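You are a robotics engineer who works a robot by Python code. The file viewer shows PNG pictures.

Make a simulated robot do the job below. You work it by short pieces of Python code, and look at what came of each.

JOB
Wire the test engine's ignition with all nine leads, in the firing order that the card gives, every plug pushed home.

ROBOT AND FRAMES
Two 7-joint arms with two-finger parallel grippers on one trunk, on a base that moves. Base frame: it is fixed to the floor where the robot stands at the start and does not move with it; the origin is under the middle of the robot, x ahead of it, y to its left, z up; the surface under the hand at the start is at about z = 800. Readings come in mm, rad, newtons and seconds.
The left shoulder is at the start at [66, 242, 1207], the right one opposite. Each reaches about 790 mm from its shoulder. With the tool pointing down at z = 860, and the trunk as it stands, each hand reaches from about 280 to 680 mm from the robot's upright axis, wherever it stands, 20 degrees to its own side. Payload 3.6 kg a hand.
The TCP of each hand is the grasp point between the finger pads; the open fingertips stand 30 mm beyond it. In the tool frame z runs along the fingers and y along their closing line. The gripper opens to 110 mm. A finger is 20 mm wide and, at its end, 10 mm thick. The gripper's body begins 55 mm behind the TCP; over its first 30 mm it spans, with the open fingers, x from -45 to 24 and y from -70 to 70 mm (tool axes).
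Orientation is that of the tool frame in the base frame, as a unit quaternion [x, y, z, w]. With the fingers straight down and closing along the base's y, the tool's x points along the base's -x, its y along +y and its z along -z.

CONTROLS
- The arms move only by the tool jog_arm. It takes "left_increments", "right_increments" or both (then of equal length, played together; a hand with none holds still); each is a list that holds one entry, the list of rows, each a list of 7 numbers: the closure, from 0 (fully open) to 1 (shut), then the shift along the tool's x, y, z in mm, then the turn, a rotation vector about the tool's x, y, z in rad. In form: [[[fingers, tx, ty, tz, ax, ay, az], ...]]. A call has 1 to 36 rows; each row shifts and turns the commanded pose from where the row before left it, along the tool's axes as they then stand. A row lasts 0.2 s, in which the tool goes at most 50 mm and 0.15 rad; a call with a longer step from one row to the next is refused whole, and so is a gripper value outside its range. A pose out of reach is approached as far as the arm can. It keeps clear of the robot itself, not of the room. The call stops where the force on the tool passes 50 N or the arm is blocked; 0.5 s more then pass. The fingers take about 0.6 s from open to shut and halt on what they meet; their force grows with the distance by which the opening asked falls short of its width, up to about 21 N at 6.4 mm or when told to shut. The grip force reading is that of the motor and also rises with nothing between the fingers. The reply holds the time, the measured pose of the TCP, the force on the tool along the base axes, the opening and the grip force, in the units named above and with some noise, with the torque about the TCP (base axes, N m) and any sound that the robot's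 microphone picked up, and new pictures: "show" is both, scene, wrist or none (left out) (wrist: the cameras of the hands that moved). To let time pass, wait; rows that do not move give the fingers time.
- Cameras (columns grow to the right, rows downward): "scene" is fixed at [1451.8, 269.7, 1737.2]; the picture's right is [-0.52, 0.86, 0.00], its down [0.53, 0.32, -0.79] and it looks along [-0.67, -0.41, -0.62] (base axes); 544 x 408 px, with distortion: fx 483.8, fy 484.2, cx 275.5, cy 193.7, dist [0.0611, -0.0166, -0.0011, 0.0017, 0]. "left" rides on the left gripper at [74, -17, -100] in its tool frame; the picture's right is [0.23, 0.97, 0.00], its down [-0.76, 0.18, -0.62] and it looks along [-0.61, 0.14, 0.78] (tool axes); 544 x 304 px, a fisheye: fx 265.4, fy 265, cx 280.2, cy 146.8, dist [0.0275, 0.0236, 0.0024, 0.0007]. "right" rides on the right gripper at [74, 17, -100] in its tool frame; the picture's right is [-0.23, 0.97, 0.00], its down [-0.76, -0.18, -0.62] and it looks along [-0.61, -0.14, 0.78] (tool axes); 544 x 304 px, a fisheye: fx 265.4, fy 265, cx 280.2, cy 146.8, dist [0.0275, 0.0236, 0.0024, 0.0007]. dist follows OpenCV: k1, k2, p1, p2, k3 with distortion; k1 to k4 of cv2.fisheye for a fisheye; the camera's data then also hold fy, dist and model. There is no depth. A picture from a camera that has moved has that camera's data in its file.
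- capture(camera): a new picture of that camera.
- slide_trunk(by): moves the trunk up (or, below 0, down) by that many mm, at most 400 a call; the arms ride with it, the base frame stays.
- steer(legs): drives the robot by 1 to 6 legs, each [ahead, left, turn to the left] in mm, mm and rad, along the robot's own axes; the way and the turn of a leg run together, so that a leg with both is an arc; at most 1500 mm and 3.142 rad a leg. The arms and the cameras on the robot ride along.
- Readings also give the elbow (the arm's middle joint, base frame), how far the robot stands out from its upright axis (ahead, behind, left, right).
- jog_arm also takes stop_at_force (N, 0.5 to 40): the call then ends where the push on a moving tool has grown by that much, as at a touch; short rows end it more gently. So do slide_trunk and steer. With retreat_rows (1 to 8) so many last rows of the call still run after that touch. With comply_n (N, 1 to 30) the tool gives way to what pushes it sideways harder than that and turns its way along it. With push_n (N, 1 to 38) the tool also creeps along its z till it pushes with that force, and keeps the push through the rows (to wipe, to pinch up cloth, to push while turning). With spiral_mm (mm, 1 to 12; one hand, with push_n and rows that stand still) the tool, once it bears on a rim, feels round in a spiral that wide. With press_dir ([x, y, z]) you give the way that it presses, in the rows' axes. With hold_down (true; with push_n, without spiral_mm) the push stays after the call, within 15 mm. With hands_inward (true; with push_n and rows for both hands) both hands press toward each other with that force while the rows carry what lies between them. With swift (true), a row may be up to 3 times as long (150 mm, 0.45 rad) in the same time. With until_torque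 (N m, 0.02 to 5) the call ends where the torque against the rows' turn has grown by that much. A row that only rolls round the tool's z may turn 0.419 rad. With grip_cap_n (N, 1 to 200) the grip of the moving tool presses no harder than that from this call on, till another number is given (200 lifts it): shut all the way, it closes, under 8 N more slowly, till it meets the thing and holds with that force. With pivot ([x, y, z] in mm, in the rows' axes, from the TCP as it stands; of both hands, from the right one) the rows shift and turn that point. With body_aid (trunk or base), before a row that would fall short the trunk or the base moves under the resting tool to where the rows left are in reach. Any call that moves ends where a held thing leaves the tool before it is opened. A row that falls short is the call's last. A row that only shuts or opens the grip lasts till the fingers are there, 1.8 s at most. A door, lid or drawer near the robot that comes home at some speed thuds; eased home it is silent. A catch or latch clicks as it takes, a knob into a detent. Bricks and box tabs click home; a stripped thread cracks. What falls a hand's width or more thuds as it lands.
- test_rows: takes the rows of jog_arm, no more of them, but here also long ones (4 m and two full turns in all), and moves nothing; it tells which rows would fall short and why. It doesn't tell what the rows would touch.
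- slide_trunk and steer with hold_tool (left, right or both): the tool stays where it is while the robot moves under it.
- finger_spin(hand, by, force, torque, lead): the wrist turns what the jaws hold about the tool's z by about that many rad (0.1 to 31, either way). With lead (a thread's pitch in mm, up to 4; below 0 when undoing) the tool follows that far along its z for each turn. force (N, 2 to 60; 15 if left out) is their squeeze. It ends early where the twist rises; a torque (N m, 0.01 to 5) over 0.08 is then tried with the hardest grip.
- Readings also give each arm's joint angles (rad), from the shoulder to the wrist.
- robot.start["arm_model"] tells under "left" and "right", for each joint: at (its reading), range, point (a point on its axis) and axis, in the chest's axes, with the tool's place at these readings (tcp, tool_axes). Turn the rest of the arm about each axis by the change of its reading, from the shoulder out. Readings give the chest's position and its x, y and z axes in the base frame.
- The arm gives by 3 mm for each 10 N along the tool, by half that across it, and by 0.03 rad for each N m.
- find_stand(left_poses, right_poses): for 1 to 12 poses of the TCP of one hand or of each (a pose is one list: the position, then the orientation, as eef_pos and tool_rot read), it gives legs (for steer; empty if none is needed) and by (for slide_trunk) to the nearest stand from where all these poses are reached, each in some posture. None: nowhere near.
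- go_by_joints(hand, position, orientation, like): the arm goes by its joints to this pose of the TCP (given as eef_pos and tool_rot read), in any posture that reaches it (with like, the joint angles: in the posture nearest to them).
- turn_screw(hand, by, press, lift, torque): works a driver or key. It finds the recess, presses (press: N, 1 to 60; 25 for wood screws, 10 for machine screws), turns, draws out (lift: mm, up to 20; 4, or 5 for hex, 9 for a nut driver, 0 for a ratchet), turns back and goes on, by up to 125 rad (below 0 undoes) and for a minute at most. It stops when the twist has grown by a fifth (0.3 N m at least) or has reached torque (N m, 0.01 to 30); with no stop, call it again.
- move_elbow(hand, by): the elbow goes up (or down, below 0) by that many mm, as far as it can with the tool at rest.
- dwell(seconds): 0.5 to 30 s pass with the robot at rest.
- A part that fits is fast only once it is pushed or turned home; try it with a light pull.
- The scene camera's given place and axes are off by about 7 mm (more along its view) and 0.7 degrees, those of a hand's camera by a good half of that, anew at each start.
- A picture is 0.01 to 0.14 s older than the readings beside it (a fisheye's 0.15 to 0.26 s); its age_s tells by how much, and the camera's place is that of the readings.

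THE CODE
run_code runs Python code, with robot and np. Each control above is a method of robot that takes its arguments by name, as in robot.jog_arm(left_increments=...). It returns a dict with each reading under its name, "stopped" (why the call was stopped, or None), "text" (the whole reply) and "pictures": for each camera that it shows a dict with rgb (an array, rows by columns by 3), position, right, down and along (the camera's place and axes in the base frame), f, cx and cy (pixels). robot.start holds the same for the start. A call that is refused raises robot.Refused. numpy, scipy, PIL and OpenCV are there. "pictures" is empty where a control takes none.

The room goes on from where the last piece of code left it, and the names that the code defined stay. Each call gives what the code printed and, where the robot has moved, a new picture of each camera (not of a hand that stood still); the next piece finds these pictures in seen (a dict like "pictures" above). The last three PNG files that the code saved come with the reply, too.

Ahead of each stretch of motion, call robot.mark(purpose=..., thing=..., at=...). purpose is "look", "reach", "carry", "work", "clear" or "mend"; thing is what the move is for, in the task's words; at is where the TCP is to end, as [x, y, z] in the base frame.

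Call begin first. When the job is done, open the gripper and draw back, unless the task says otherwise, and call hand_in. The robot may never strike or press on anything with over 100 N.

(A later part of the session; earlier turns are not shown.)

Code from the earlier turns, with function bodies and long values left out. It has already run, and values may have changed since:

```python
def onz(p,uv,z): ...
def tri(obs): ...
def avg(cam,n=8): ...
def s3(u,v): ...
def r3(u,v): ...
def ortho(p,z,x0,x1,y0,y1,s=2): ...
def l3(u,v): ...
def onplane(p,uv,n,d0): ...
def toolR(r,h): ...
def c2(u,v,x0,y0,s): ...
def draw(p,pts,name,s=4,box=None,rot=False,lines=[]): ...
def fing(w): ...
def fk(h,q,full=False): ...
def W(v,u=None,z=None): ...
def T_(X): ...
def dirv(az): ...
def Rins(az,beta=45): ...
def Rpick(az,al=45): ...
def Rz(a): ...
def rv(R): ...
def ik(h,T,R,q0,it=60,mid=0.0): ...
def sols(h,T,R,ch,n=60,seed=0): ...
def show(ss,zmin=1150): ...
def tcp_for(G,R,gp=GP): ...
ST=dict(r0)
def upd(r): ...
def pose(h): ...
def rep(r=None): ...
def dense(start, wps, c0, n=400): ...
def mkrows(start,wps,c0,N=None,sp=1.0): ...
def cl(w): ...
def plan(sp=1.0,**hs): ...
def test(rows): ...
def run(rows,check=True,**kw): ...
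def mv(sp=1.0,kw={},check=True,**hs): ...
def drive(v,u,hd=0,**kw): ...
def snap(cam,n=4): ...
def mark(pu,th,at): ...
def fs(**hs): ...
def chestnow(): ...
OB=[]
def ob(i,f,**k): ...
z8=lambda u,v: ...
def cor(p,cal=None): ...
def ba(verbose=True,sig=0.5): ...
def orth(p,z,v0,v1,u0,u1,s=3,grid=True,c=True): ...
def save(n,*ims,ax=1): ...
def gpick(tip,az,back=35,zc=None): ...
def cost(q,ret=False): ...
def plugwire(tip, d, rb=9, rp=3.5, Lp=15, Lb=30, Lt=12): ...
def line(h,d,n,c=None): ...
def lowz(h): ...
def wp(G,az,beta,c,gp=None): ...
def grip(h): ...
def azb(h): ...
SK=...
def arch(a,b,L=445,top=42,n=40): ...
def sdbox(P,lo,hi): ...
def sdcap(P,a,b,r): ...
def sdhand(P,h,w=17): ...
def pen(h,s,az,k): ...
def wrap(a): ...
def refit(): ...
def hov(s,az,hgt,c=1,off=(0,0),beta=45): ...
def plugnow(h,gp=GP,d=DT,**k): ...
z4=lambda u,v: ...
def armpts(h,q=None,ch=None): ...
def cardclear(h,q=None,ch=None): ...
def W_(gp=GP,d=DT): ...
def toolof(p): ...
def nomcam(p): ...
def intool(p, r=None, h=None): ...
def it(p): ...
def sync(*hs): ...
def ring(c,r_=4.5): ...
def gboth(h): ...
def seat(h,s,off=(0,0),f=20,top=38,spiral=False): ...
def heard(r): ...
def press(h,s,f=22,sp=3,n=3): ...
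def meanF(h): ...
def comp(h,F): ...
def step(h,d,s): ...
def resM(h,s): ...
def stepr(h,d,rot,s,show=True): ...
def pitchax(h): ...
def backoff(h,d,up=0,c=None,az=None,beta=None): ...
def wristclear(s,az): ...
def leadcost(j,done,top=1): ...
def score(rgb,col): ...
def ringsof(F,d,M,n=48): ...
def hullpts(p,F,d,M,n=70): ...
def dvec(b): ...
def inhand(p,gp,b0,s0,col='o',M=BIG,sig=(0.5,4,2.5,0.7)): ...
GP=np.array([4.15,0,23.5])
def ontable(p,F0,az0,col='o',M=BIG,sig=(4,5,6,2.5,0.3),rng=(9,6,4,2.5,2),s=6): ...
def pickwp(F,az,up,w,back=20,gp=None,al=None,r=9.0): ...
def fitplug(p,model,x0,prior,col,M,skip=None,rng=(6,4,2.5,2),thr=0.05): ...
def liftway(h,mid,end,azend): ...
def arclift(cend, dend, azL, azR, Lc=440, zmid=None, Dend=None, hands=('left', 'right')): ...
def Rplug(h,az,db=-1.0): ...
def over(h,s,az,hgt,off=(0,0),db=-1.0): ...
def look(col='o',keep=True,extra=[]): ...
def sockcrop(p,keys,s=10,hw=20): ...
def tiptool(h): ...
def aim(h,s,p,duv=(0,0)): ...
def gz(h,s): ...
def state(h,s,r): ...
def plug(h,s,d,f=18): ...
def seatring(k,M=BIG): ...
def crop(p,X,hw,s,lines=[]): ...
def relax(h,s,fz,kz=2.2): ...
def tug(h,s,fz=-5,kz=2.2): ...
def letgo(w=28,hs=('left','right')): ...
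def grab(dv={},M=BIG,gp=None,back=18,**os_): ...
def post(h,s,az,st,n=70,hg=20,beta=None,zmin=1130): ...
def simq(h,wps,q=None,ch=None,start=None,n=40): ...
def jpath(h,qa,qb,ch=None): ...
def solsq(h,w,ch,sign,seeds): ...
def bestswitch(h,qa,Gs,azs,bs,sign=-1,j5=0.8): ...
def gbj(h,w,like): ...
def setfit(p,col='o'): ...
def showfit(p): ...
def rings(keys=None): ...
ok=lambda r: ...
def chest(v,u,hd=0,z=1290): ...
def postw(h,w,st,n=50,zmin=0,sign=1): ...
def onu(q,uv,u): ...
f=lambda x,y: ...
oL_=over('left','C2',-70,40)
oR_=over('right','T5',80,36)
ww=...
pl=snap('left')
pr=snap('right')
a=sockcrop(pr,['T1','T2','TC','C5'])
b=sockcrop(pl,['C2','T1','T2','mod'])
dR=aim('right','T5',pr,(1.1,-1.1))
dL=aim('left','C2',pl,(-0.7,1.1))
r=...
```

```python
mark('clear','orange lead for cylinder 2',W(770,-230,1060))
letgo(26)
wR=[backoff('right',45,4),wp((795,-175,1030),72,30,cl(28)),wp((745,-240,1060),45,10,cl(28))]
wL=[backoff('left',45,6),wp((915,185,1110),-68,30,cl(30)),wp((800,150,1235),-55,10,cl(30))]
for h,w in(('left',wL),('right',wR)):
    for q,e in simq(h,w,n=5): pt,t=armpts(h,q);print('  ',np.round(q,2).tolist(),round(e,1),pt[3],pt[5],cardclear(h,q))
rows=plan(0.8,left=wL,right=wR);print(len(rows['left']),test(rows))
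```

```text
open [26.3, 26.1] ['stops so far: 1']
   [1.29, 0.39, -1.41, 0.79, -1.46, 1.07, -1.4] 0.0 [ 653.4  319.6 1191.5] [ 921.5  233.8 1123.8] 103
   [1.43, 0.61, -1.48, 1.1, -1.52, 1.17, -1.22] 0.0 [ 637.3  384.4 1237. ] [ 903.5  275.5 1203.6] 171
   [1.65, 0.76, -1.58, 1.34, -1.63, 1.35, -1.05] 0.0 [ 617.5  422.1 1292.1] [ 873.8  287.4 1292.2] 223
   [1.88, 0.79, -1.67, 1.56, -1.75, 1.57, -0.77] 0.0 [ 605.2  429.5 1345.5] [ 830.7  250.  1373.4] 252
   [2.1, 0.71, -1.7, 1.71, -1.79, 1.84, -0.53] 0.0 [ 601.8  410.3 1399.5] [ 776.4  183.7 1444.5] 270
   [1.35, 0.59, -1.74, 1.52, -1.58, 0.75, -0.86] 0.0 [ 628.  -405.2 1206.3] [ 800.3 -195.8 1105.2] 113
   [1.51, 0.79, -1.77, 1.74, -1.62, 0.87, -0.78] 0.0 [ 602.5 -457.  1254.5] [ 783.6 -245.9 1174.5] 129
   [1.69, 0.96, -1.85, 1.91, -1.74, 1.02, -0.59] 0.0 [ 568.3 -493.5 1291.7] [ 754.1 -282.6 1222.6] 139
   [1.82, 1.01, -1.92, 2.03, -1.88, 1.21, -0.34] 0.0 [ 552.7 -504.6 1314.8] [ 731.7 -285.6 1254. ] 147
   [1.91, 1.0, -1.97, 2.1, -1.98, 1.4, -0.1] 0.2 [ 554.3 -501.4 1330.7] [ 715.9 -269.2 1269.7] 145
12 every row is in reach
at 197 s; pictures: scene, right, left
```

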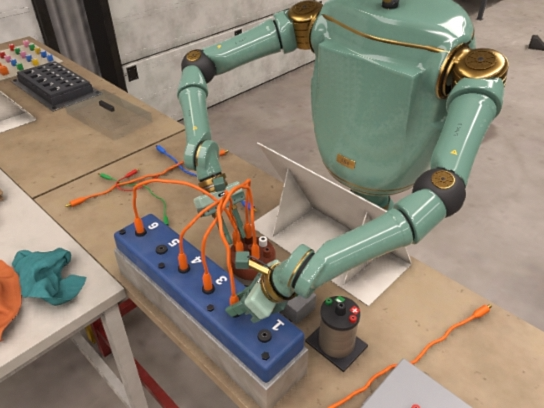

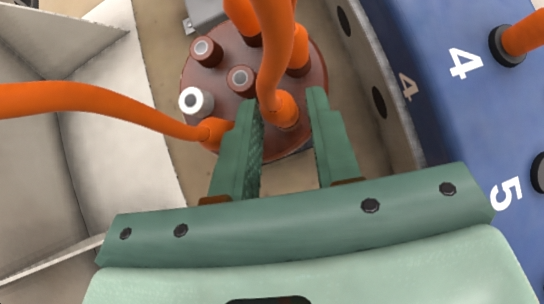

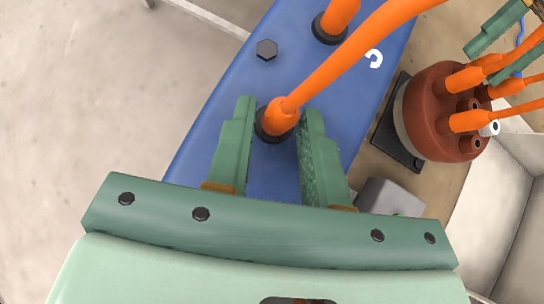

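```python
r=run(rows);rep(r)
ps=snap('scene');pl=snap('left');pr=snap('right')
save('o.png',crop(ps,SK['C2']+[0,0,20],24,9,seatring('C2')),crop(ps,SK['T5']+[0,0,20],24,9,seatring('T5')),crop(pr,SK['T5']+[0,0,20],30,7,seatring('T5')))
```

```text
l tcp [ 792.4  154.8 1254.6] F [-0.3 -0.5  0.2] open 30.3 gf 0.1 el [ 601.9  411.8 1396.6] q [2.06, 0.72, -1.66, 1.74, -1.84, 1.86, -0.51]
r tcp [ 737.6 -244.8 1080.7] F [0.3 0.2 0. ] open 27.4 gf 0.0 el [ 550.8 -504.5 1323.4] q [1.85, 1.0, -1.9, 2.1, -2.02, 1.44, -0.11]
base [321.4  -7.3] -0.28 chest [ 348.8  -10.9 1294.3] t 200.2
  > left joints allow a turn about the tool's z of: [2.443, -4.014]
  > right joints allow a turn about the tool's z of: [3.665, -2.967]
  > stops so far: 1
at 200 s; pictures: scene, right, left, o.png
```

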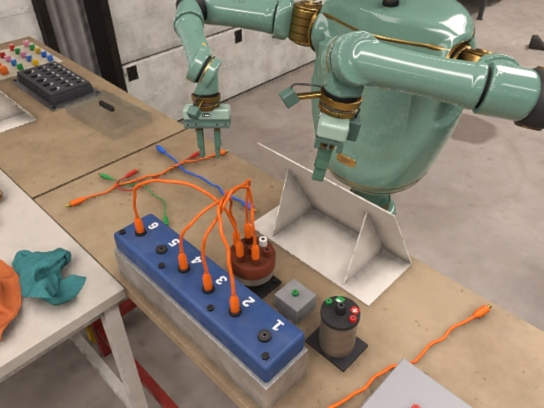

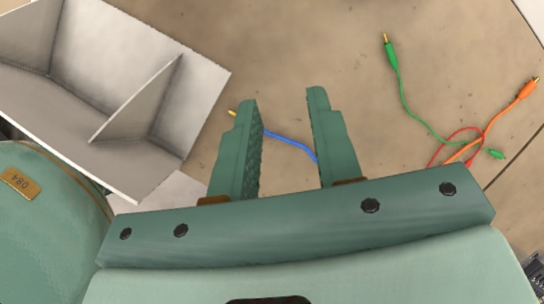

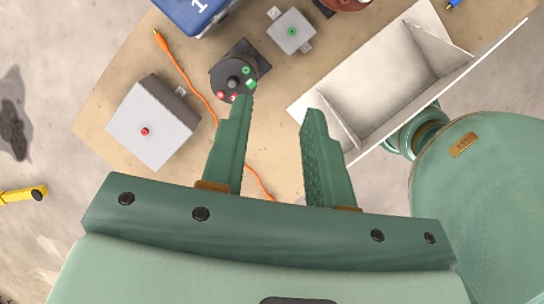

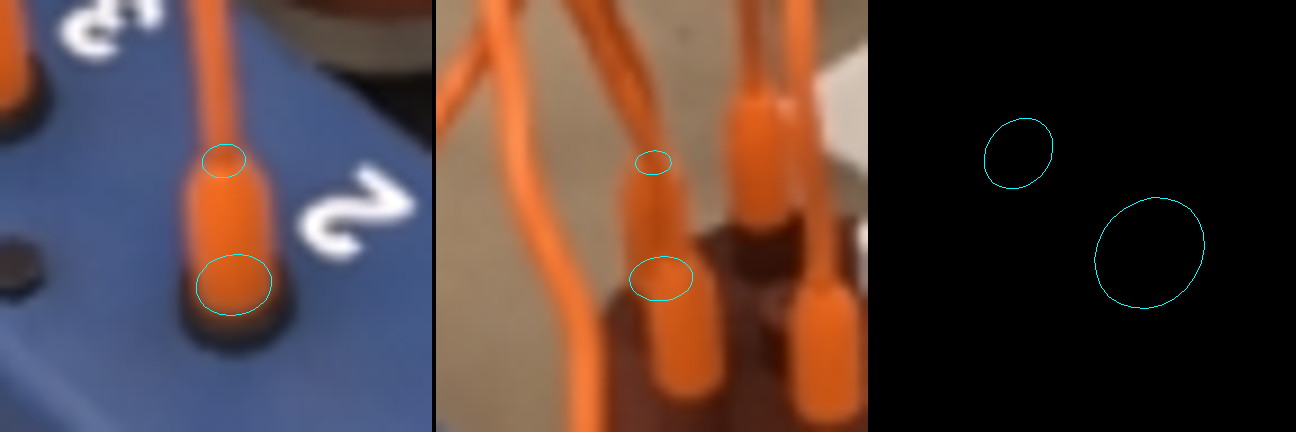

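```python
PL2=pl
save('o.png',sockcrop(pl,['coilc','coilgreen','coilred','mod'],10,20),sockcrop(pl,['supply'],10,20),sockcrop(ps,['coilc','coilgreen','coilred','mod'],10,20),ax=0)
save('o2.png',orth(pl,805,440,1040,150,680,1.4),orth(ps,805,440,1040,150,680,1.4))
print([(i,n) for i,n,_ in OB if n in('coilc','coilgreen','coilred','mod','supply')])
```

```text
[(0, 'mod'), (0, 'coilgreen'), (0, 'coilc'), (0, 'coilred'), (0, 'supply'), (3, 'supply'), (3, 'coilred'), (3, 'coilc'), (1, 'supply'), (6, 'mod'), (6, 'coilgreen'), (6, 'coilc'), (17, 'mod'), (19, 'mod')]
at 200 s; pictures: o.png, o2.png
```

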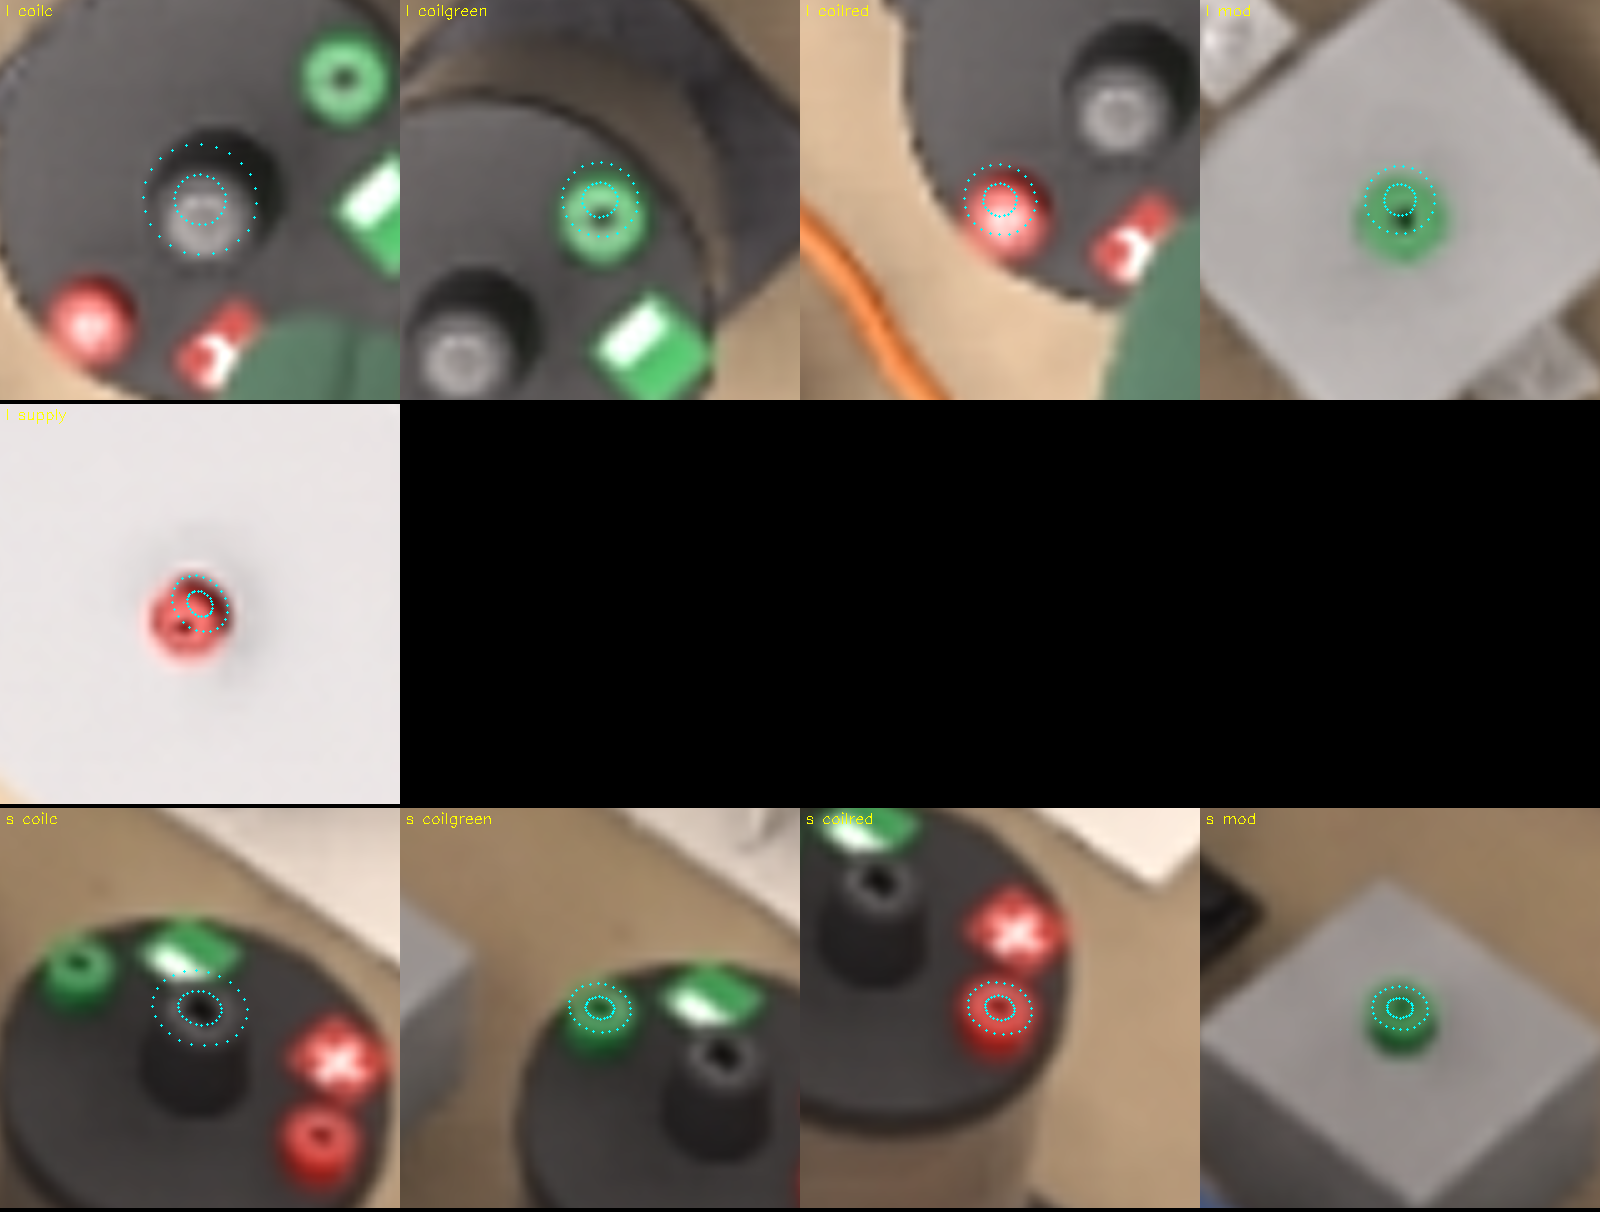

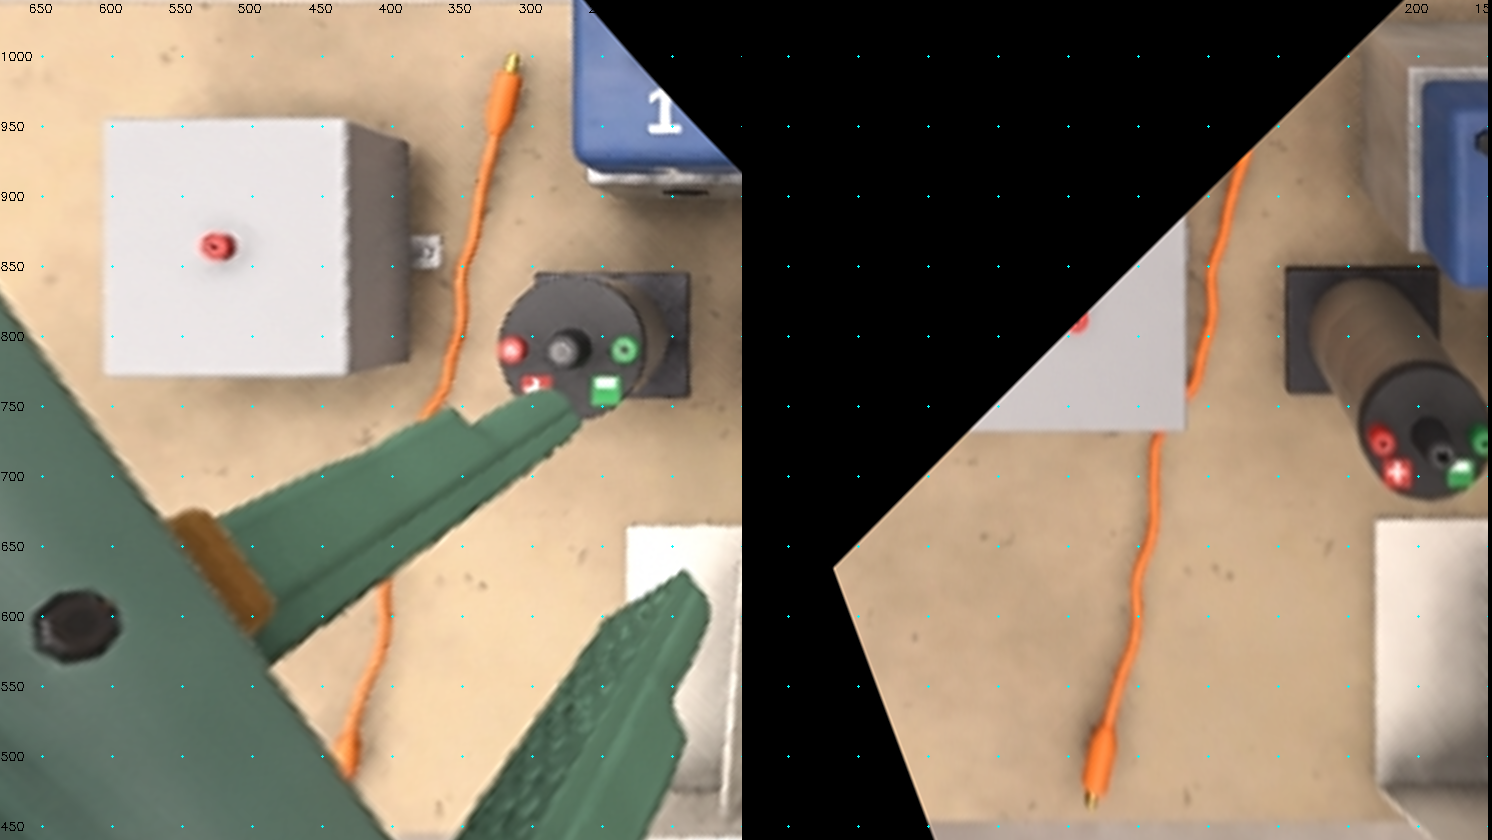

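```python
mark('mend','red lead, end hooked over the others',W(760,-648,830))
r=drive(313,-445,0);rep(r)
pr=snap('right');pl=snap('left')
save('o.png',orth(pr,805,660,1020,-760,-400,2.4),orth(pl,805,660,1020,-760,-400,2.4))
```

```text
l tcp [ 783.  -279.8 1254.4] F [ 0.6 -0.1  0.5] open 30.3 gf 0.1 el [ 593.2  -24.  1393.2] q [2.06, 0.72, -1.66, 1.74, -1.84, 1.86, -0.52]
r tcp [ 728.3 -680.6 1081.6] F [0.2 0.8 0. ] open 27.4 gf 0.1 el [ 544.3 -938.6 1324.3] q [1.84, 1.01, -1.91, 2.1, -2.02, 1.43, -0.11]
base [ 311.  -445.2] -0.16 chest [ 339.  -445.5 1295.3] t 203.9
  > stops so far: 1
at 204 s; pictures: scene, right, left, o.png
```

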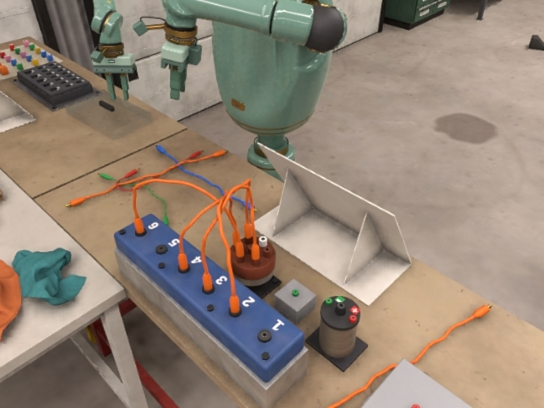

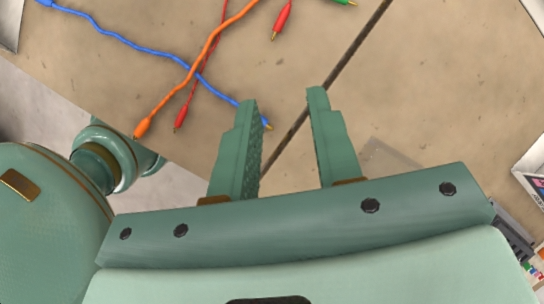

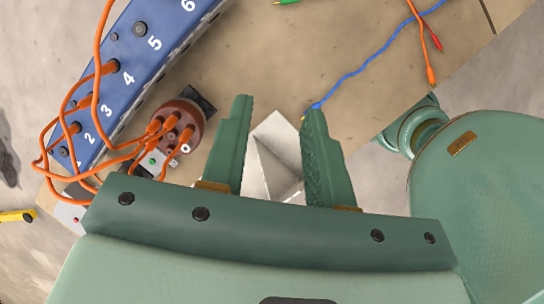

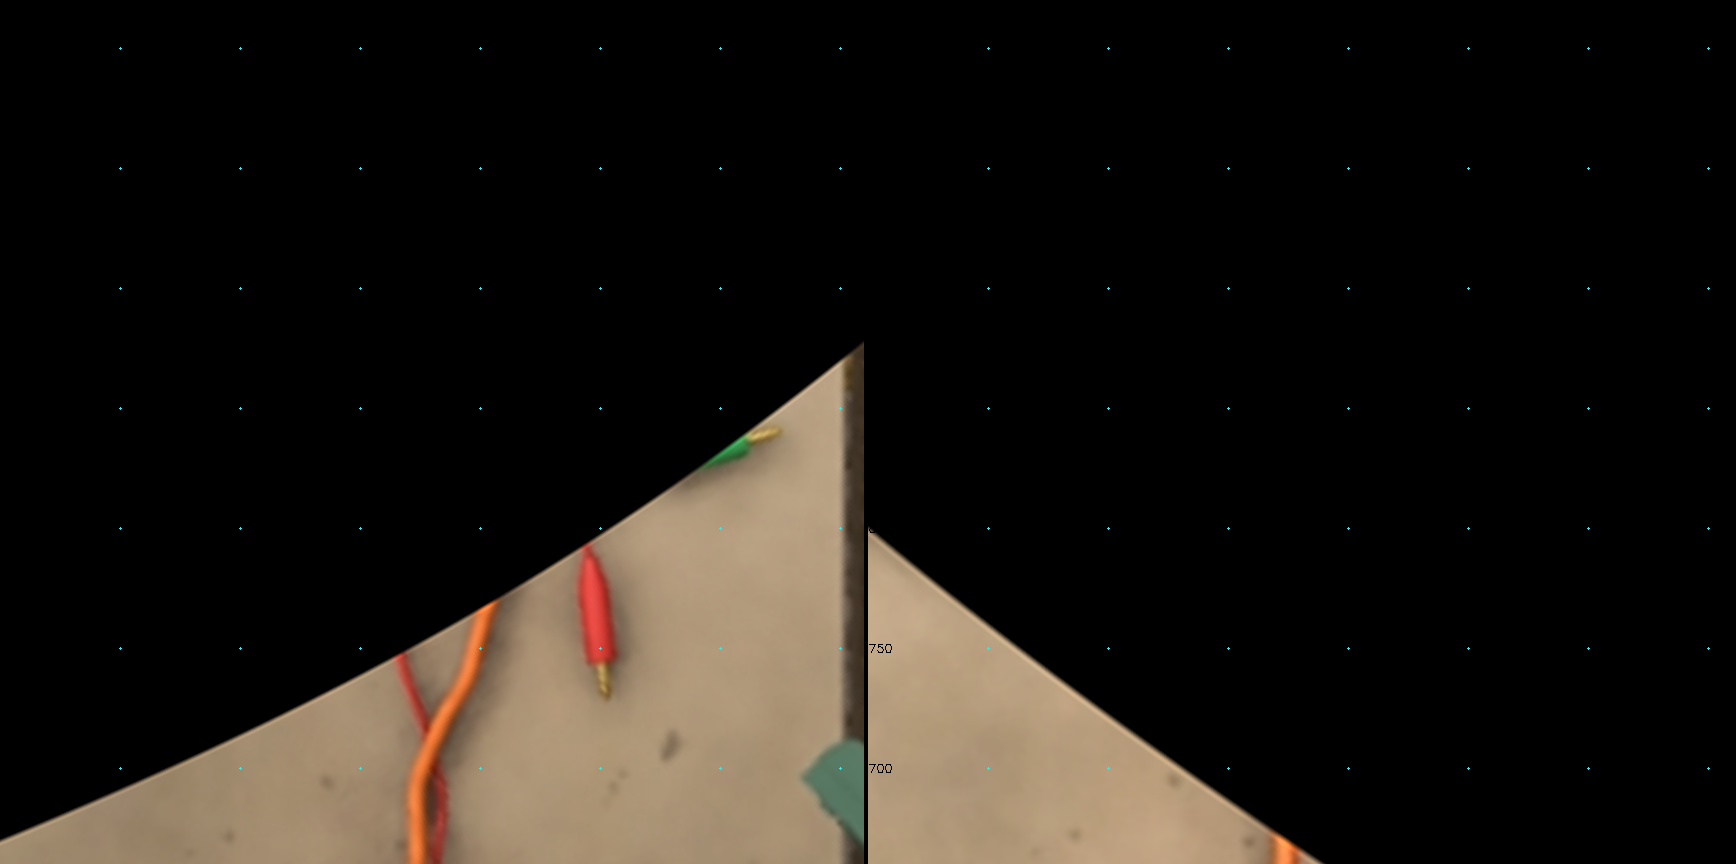

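```python
SM=dict(r=6.2,Lp=14.5,prof=[(0,6.0),(.6,6.3),(30,6.3),(42,3.2)],rp=2.0)
o,im=ontable(pr,(745,-650),-173,'r',SM,rng=(4,3,2,2));print(o)
o5n,im2=ontable(pr,(475,-520),170,'o',rng=(6,4,3,2));print(o5n)
save('o.png',im,im2)
az0=o['az']+180 if o['az']<0 else o['az']-180
G0=np.array([*(o['F'][:2]+19*np.array([np.cos(np.radians(az0)),np.sin(np.radians(az0))])),809.0])
wR=[wp(G0+[0,0,40],az0,-27,cl(26))];wL=[wp((640,-380,1100),-35,-10,cl(30)),pickwp(o5n['F'],o5n['az'],40,30)]
for h,w in(('left',wL),('right',wR)):
    for q,e in simq(h,w,n=5): pt,t=armpts(h,q);print('  ',np.round(q,2).tolist(),round(e,1),pt[3],pt[5],cardclear(h,q))
rows=plan(0.9,left=wL,right=wR);print(len(rows['left']),test(rows))
```

```text
{'F': array([ 745.1, -650.4,  806.4]), 'az': np.float64(-173.14894290082066), 'pitch': np.float64(0.4563932512346674)}
{'F': array([ 472.6, -524.1,  808.7]), 'az': np.float64(165.6775790321845), 'pitch': np.float64(-1.1829276865284277)}
   [2.05, 0.72, -1.66, 1.74, -1.84, 1.85, -0.51] 0.0 [ 595.1  -22.  1393.8] [ 762.9 -253.1 1441.4] 263
   [1.94, 0.56, -1.67, 2.01, -1.88, 1.88, 0.1] 0.0 [ 629.2  -64.  1373.1] [ 694.7 -346.  1366.4] 243
   [1.7, 0.29, -1.72, 1.99, -1.89, 1.86, 0.53] 0.0 [ 667.3 -144.  1309.2] [ 659.7 -430.6 1268.7] 190
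   [1.4, 0.04, -1.81, 1.69, -1.86, 1.81, 0.67] 0.0 [ 662.  -222.8 1212.5] [ 646.7 -503.8 1144.2] 103
   [1.06, -0.26, -1.94, 1.04, -1.77, 1.81, 0.48] 0.1 [ 600.5 -312.4 1125.2] [ 643.  -567.6  995.3] 85
   [1.85, 1.01, -1.91, 2.1, -2.02, 1.44, -0.11] 0.0 [ 543.3 -936.9 1324. ] [ 705.1 -703.4 1268.8] 486
   [1.74, 0.85, -1.95, 1.92, -2.0, 1.47, 0.01] 0.2 [ 581.4 -904.9 1306.6] [ 741.1 -680.  1219.1] 461
   [1.63, 0.69, -1.97, 1.69, -1.94, 1.51, 0.06] 0.1 [ 612.5 -867.3 1279.7] [ 779.3 -660.8 1164.4] 445
   [1.5, 0.52, -1.99, 1.38, -1.85, 1.57, 0.05] 0.2 [ 634.9 -822.  1244.2] [ 818.2 -646.5 1105.1] 441
   [1.36, 0.31, -2.02, 0.93, -1.75, 1.68, -0.07] 0.0 [ 646. -759. 1198.] [ 856.5 -637.2 1041.2] 449
15 every row is in reach
at 204 s; pictures: scene, o.png
```

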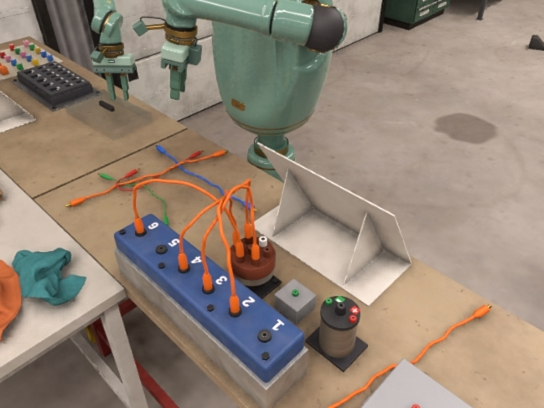

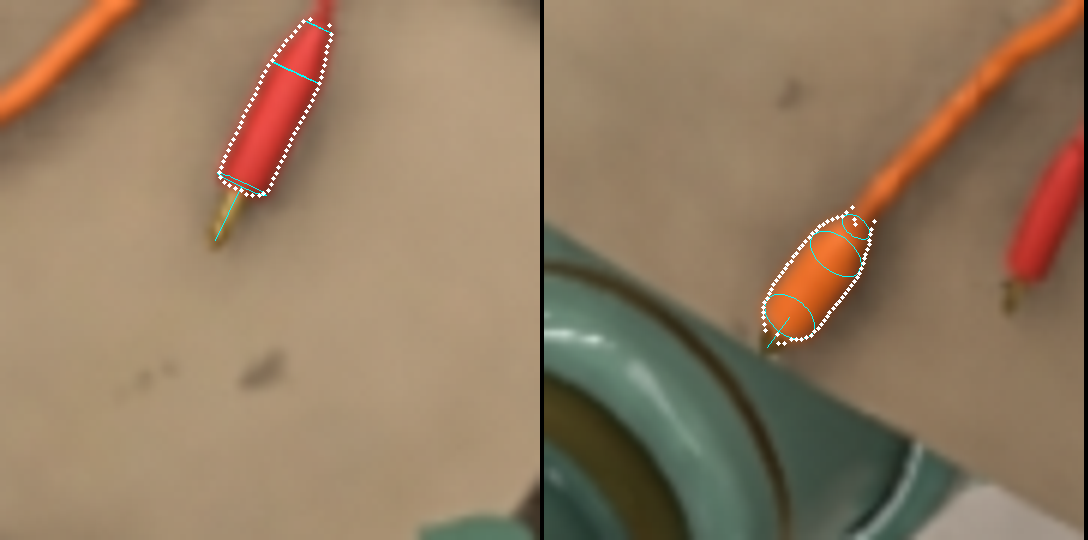

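```python
mark('mend','red lead, end hooked over the others',wp(G0,az0,-27,1)[0])
rows=plan(0.85,left=wL,right=[wp(G0+[0,0,55],az0,-27,cl(26)),wp(G0+[0,0,1.5],az0,-27,cl(26))])
r=run(rows);print(r['stopped'],lowz('right'),grip('right'),ST['right_wrist_force'])
if not r['stopped'] and ST['right_wrist_force'][2]<3:
    r=run({'right':line('right',[0,0,min(0,800.3-lowz('right'))],1)+line('right',[0,0,0],3,1.0)},False)
rep(r)
```

```text
None 800.5614222838267 [ 765.5 -648.1  809.1] [0.5, -0.8, 0.2]
l tcp [ 503.8 -531.8  868.8] F [-0.2 -0.1 -0.4] open 30.3 gf 0.0 el [ 601.6 -311.1 1124.1] q [1.07, -0.26, -1.94, 1.06, -1.77, 1.82, 0.49]
r tcp [ 772.4 -648.3  832.2] F [-0.8  0.   0.5] open 11.5 gf 20.7 el [ 635.6 -732.4 1164. ] q [1.25, 0.22, -2.0, 0.72, -1.75, 1.66, -0.16]
base [ 311.  -445.2] -0.16 chest [ 338.9 -445.9 1295.3] t 208.7
  > right joints allow a turn about the tool's z of: [3.142, -2.793]
  > stops so far: 1
at 209 s; pictures: scene, right, left
```

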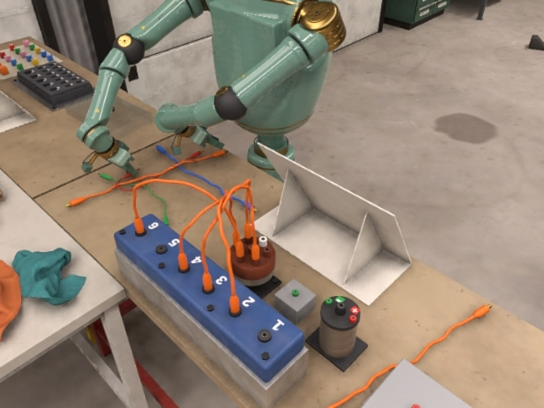

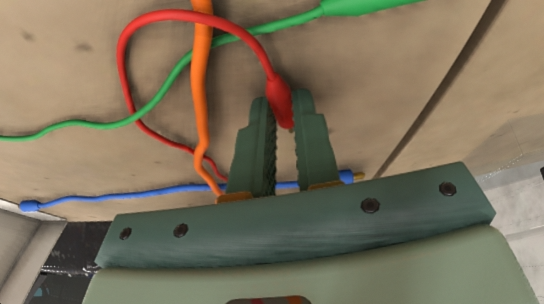

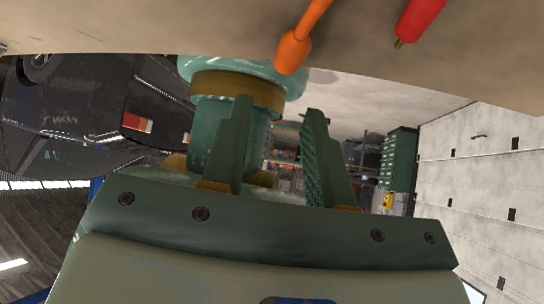

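```python
wR=[wp((790,-668,848),42,-27,1),wp((858,-668,866),92,-27,1),wp((918,-612,858),138,-27,1),wp((942,-556,826),166,-27,1),wp((944,-552,810),168,-27,1)]
for q,e in simq('right',wR,n=7): pt,t=armpts('right',q);print('  ',np.round(q,2).tolist(),round(e,1),pt[3],pt[5])
rows=plan(0.95,right=wR);print(len(rows['right']),test(rows))
qe=simq('right',wR)[-1][0]
w5=[wp((950,-590,860),172,-40,1),pickwp((984,-635),-3,0,30)]
for q,e in simq('right',w5,qe,None,wR[-1][:2],n=4): pt,t=armpts('right',q);print('  ',np.round(q,2).tolist(),round(e,1),pt[3],pt[5])
```

```text
[1.25, 0.22, -2.0, 0.71, -1.75, 1.66, -0.17] 0.0 [ 638.8 -732.5 1165.9] [ 857.9 -638.8 1001.7]
   [1.37, 0.21, -2.12, 0.84, -1.86, 1.7, -0.49] 0.0 [ 651.3 -730.6 1197.1] [ 860.4 -614.4 1034.2]
   [1.44, 0.16, -2.2, 0.89, -1.95, 1.65, -0.8] 0.0 [ 658.2 -716.7 1214.8] [ 858.1 -587.7 1049.9]
   [1.48, 0.13, -2.26, 0.92, -2.03, 1.51, -1.09] 0.0 [ 661.4 -709.1 1225.2] [ 856.  -575.2 1057.9]
   [1.48, 0.11, -2.28, 0.93, -2.1, 1.32, -1.35] 0.2 [ 662.  -702.7 1226.3] [ 850.6 -564.  1056.1]
   [1.45, 0.07, -2.26, 0.88, -2.13, 1.09, -1.65] 0.0 [ 660.2 -688.8 1216.9] [ 848.6 -547.7 1048.6]
   [1.24, -0.08, -2.17, 0.49, -1.99, 0.8, -2.19] 0.0 [ 635.5 -641.3 1159.3] [ 852.9 -532.5 1002.1]
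23 every row is in reach
   [1.24, -0.08, -2.18, 0.49, -1.98, 0.8, -2.19] 0.1 [ 635.7 -641.  1159.6] [ 852.9 -532.5 1002.1]
   [1.46, 0.09, -2.34, 0.97, -2.33, 0.77, -1.68] 0.0 [ 660.3 -695.9 1217.8] [ 829.7 -555.  1030.2]
   [1.48, 0.16, -2.4, 1.09, -2.65, 0.74, -1.4] 0.2 [ 659.8 -719.6 1222.4] [ 812.7 -585.5 1016.4]
   [1.35, 0.11, -2.57, 0.87, -2.86, 0.57, -1.01] 10.9 [ 648.  -708.7 1181.2] [ 809.  -623.6  956.3]
at 209 s; pictures: scene
```

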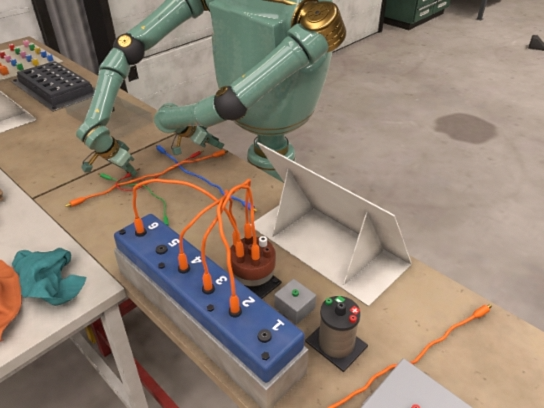

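```python
mark('mend','red lead, end hooked over the others',wR[-1][0])
r=run(rows);print(r['stopped'],grip('right'),lowz('right'),T_(ST['right_wrist_force']))
if not r['stopped']:
    r=run({'right':line('right',[0,0,0],2,cl(28))},False)
    mark('reach','orange lead lying on top, far plug',pickwp((984,-635),-3,0,30,al=35)[0])
    r=mv(0.6,right=[wp((940,-556,845),168,-29,cl(30)),wp((952,-605,865),174,-33,cl(30)),pickwp((984,-635),-3,40,30,al=35)]);rep(r)
    pr=snap('right');pl=snap('left')
    oR,im=ontable(pr,(984,-635),-3);oL,im2=ontable(pl,o5n['F'],o5n['az']);print(oR,oL);save('o.png',im2,im)
```

```text
None [ 942.6 -548.6  809.7] 801.1645519238692 [ 1.  -0.1 -0.3]
l tcp [ 503.9 -531.7  868.8] F [-0.3  0.9  0.6] open 30.3 gf 0.1 el [ 596.1 -313.8 1126.7] q [1.06, -0.26, -1.95, 1.05, -1.77, 1.82, 0.48]
r tcp [ 953.  -634.5  874.3] F [ 1.   0.1 -1. ] open 29.9 gf 0.1 el [ 654.1 -746.7 1213.5] q [1.43, 0.25, -2.26, 0.96, -2.3, 0.62, -1.89]
base [ 311.  -445.2] -0.16 chest [ 338.1 -447.5 1297.2] t 216.4
  > right joints allow a turn about the tool's z of: [5.411, -1.222]
  > stops so far: 1
{'F': array([ 981.2, -635.2,  808.8]), 'az': np.float64(-7.30488764997139), 'pitch': np.float64(-1.23100748542532)} {'F': array([ 469.8, -521. ,  808.8]), 'az': np.float64(165.8693869869265), 'pitch': np.float64(-0.7111885530321232)}
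at 216 s; pictures: scene, right, o.png
```

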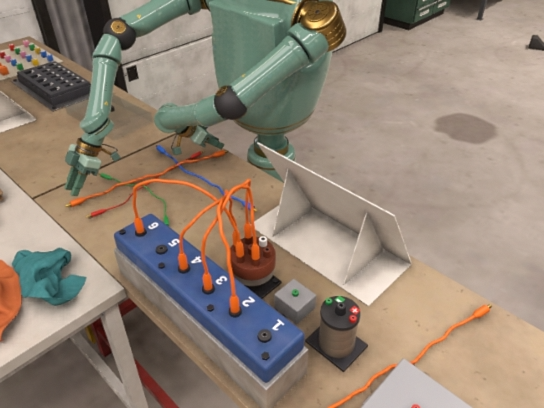

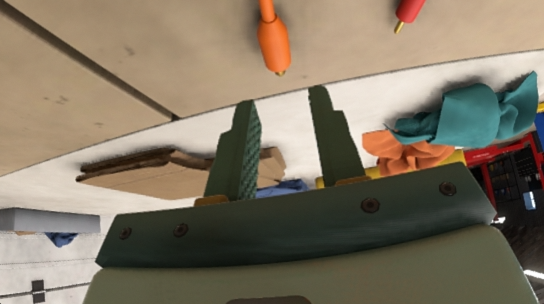

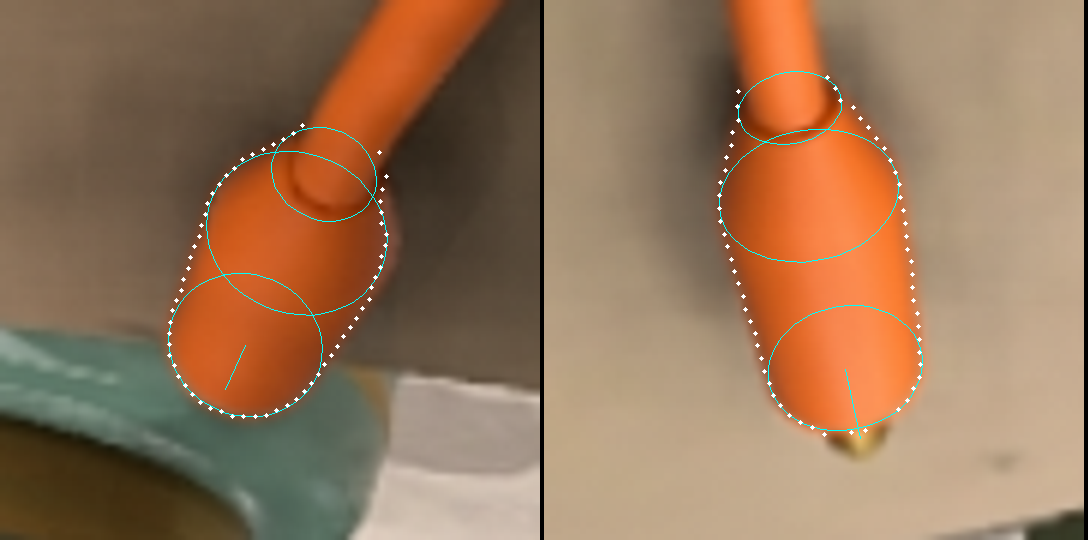

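```python
tg={'left':pickwp(oL['F'],oL['az'],0,30,18),'right':pickwp(oR['F'],oR['az'],0.3,30,18,al=35)}
rows=plan(0.5,**{h:[t] for h,t in tg.items()});print(test(rows))
r=run(rows);fix={}
for h in tg:
    fz=ST[h+'_wrist_force'][2];print(h,lowz(h),fz);fix[h]=[0,0,-max(0,lowz(h)-800.0) if fz<1.5 else (fz-1.5)/3]
r=run({h:line(h,fix[h],1)+line(h,[0,0,0],3,1.0) for h in tg},False);rep(r)
gL,gR=grip('left'),grip('right');(aL,bL),(aR,bR)=azb('left'),azb('right');print(gL,gR,aL,bL,aR,bR)
c0=(gL+gR)/2;d=gR-gL;d0=np.degrees(np.arctan2(d[1],d[0]));D0=np.linalg.norm(d[:2]);print(d0,D0)
ww={'left':[],'right':[]}
for f,z in((0,30),(0.08,58),(0.5,68),(0.92,58),(1,28),(1,1)):
    c=c0+(np.array([702,-484,c0[2]])-c0)*f;a=d0+(-90-d0)*f;e=np.array([np.cos(np.radians(a)),np.sin(np.radians(a)),0])*(D0-3)/2
    ww['left'].append(wp(c-e+[0,0,z],aL+(-90-aL)*f,bL,1));ww['right'].append(wp(c+e+[0,0,z],aR+(90-aR)*f,bR,1))
for h in ww:
    for q,e in simq(h,ww[h],n=5): pt,t=armpts(h,q);print('  ',np.round(q,2).tolist(),round(e,1),pt[3],pt[5],cardclear(h,q))
rows=plan(0.8,**ww);print(len(rows['left']),test(rows))
```

```text
every row is in reach
left 801.0969911193037 1.0
right 801.2752291173343 -0.4
l tcp [ 503.7 -528.9  828.1] F [0.7 1.1 2.8] open 16.4 gf 20.5 el [ 585.4 -319.7 1104.4] q [1.0, -0.29, -1.98, 0.92, -1.78, 1.78, 0.41]
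r tcp [ 954.2 -632.4  829.9] F [-0.8  0.7  2.7] open 16.4 gf 21.0 el [ 645.2 -718.5 1167.9] q [1.31, 0.16, -2.23, 0.76, -2.27, 0.6, -1.89]
base [ 311.  -445.2] -0.16 chest [ 339.5 -447.1 1289.5] t 218.4
  > left joints allow a turn about the tool's z of: [3.316, -2.618]
  > right joints allow a turn about the tool's z of: [5.411, -1.222]
  > stops so far: 1
[ 489.5 -525.3  809.3] [ 964.3 -633.7  808.3] -14.133645696399089 -47.991648618667604 172.87248071342725 -35.20167950157933
-12.860849443766032 487.0130866967222
   [1.0, -0.29, -1.98, 0.92, -1.78, 1.79, 0.41] 0.0 [ 585.7 -321.4 1103.9] [ 640.5 -563.7  955.2] 89
   [1.23, -0.11, -2.03, 1.35, -1.79, 1.9, 0.34] 0.0 [ 636.7 -268.1 1154.2] [ 645.1 -523.5 1018.1] 66
   [1.41, -0.02, -2.21, 1.51, -1.89, 1.94, -0.02] 0.0 [ 659.2 -236.7 1198.9] [ 659.1 -466.5 1022.7] 93
   [1.53, -0.0, -2.4, 1.53, -2.03, 1.89, -0.36] 0.0 [ 667.9 -228.6 1232.3] [ 682.3 -423.5 1018.7] 105
   [1.41, -0.05, -2.54, 1.29, -2.17, 1.72, -0.58] 0.0 [ 657.5 -240.4 1194.6] [ 702.  -397.8  955.7] 78
   [1.31, 0.16, -2.23, 0.76, -2.27, 0.6, -1.89] 0.0 [ 645.3 -718.1 1169.2] [ 845.5 -618.9  985.2] 437
   [1.55, 0.32, -2.31, 1.21, -2.46, 0.96, -1.53] 0.0 [ 656.2 -768.9 1240.3] [ 822.3 -628.1 1049.6] 430
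   [1.6, 0.39, -2.34, 1.42, -2.52, 1.28, -1.23] 0.0 [ 651.7 -790.  1254.6] [ 786.4 -631.2 1053.7] 419
   [1.59, 0.42, -2.33, 1.62, -2.51, 1.58, -0.92] 0.0 [ 648.  -799.9 1254. ] [ 740.3 -616.9 1049.7] 392
   [1.4, 0.4, -2.29, 1.57, -2.5, 1.66, -0.63] 0.0 [ 638.4 -793.2 1198.2] [ 702.1 -606.2  986.6] 379
16 every row is in reach
at 218 s; pictures: scene, right, left
```

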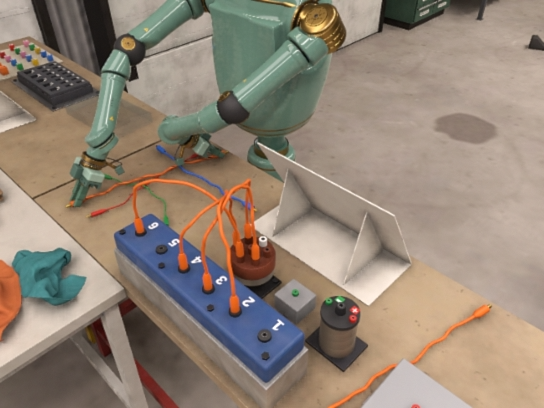

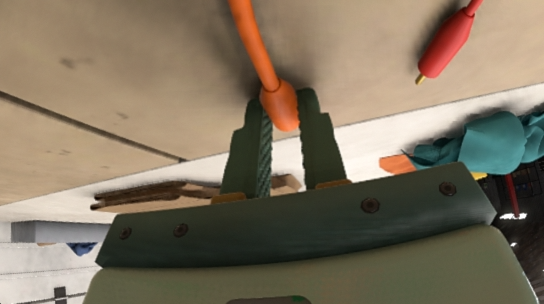

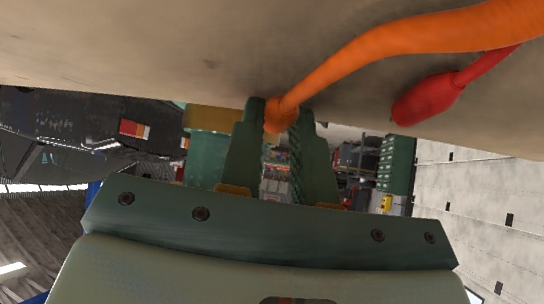

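```python
mark('carry','orange lead lying on top of the green and blue ones',ww['right'][-1][0])
r=run(rows);rep(r);print(grip('left'),grip('right'),lowz('left'),lowz('right'),cardclear('left'))
ps=snap('scene');save('o.png',orth(ps,805,440,1030,-800,-150,1.6))
```

```text
l tcp [ 700.7 -254.5  827. ] F [0.3 1.3 3.5] open 16.3 gf 21.2 el [ 656.  -221.2 1182.4] q [1.37, 0.0, -2.45, 1.3, -2.3, 1.81, -0.62]
r tcp [ 700.  -716.3  831.4] F [-0.3  0.3 -0.4] open 16.4 gf 21.2 el [ 638.  -794.8 1194.2] q [1.39, 0.42, -2.27, 1.58, -2.53, 1.68, -0.64]
base [ 311.  -445.2] -0.16 chest [ 340.2 -446.8 1289.8] t 222.0
  > left joints allow a turn about the tool's z of: [2.443, -3.84]
  > right joints allow a turn about the tool's z of: [3.84, -2.443]
  > stops so far: 1
[ 700.7 -239.9  808.1] [ 700.  -726.5  809.8] 799.3979239792397 801.0998089693442 64
at 222 s; pictures: scene, right, left, o.png
```

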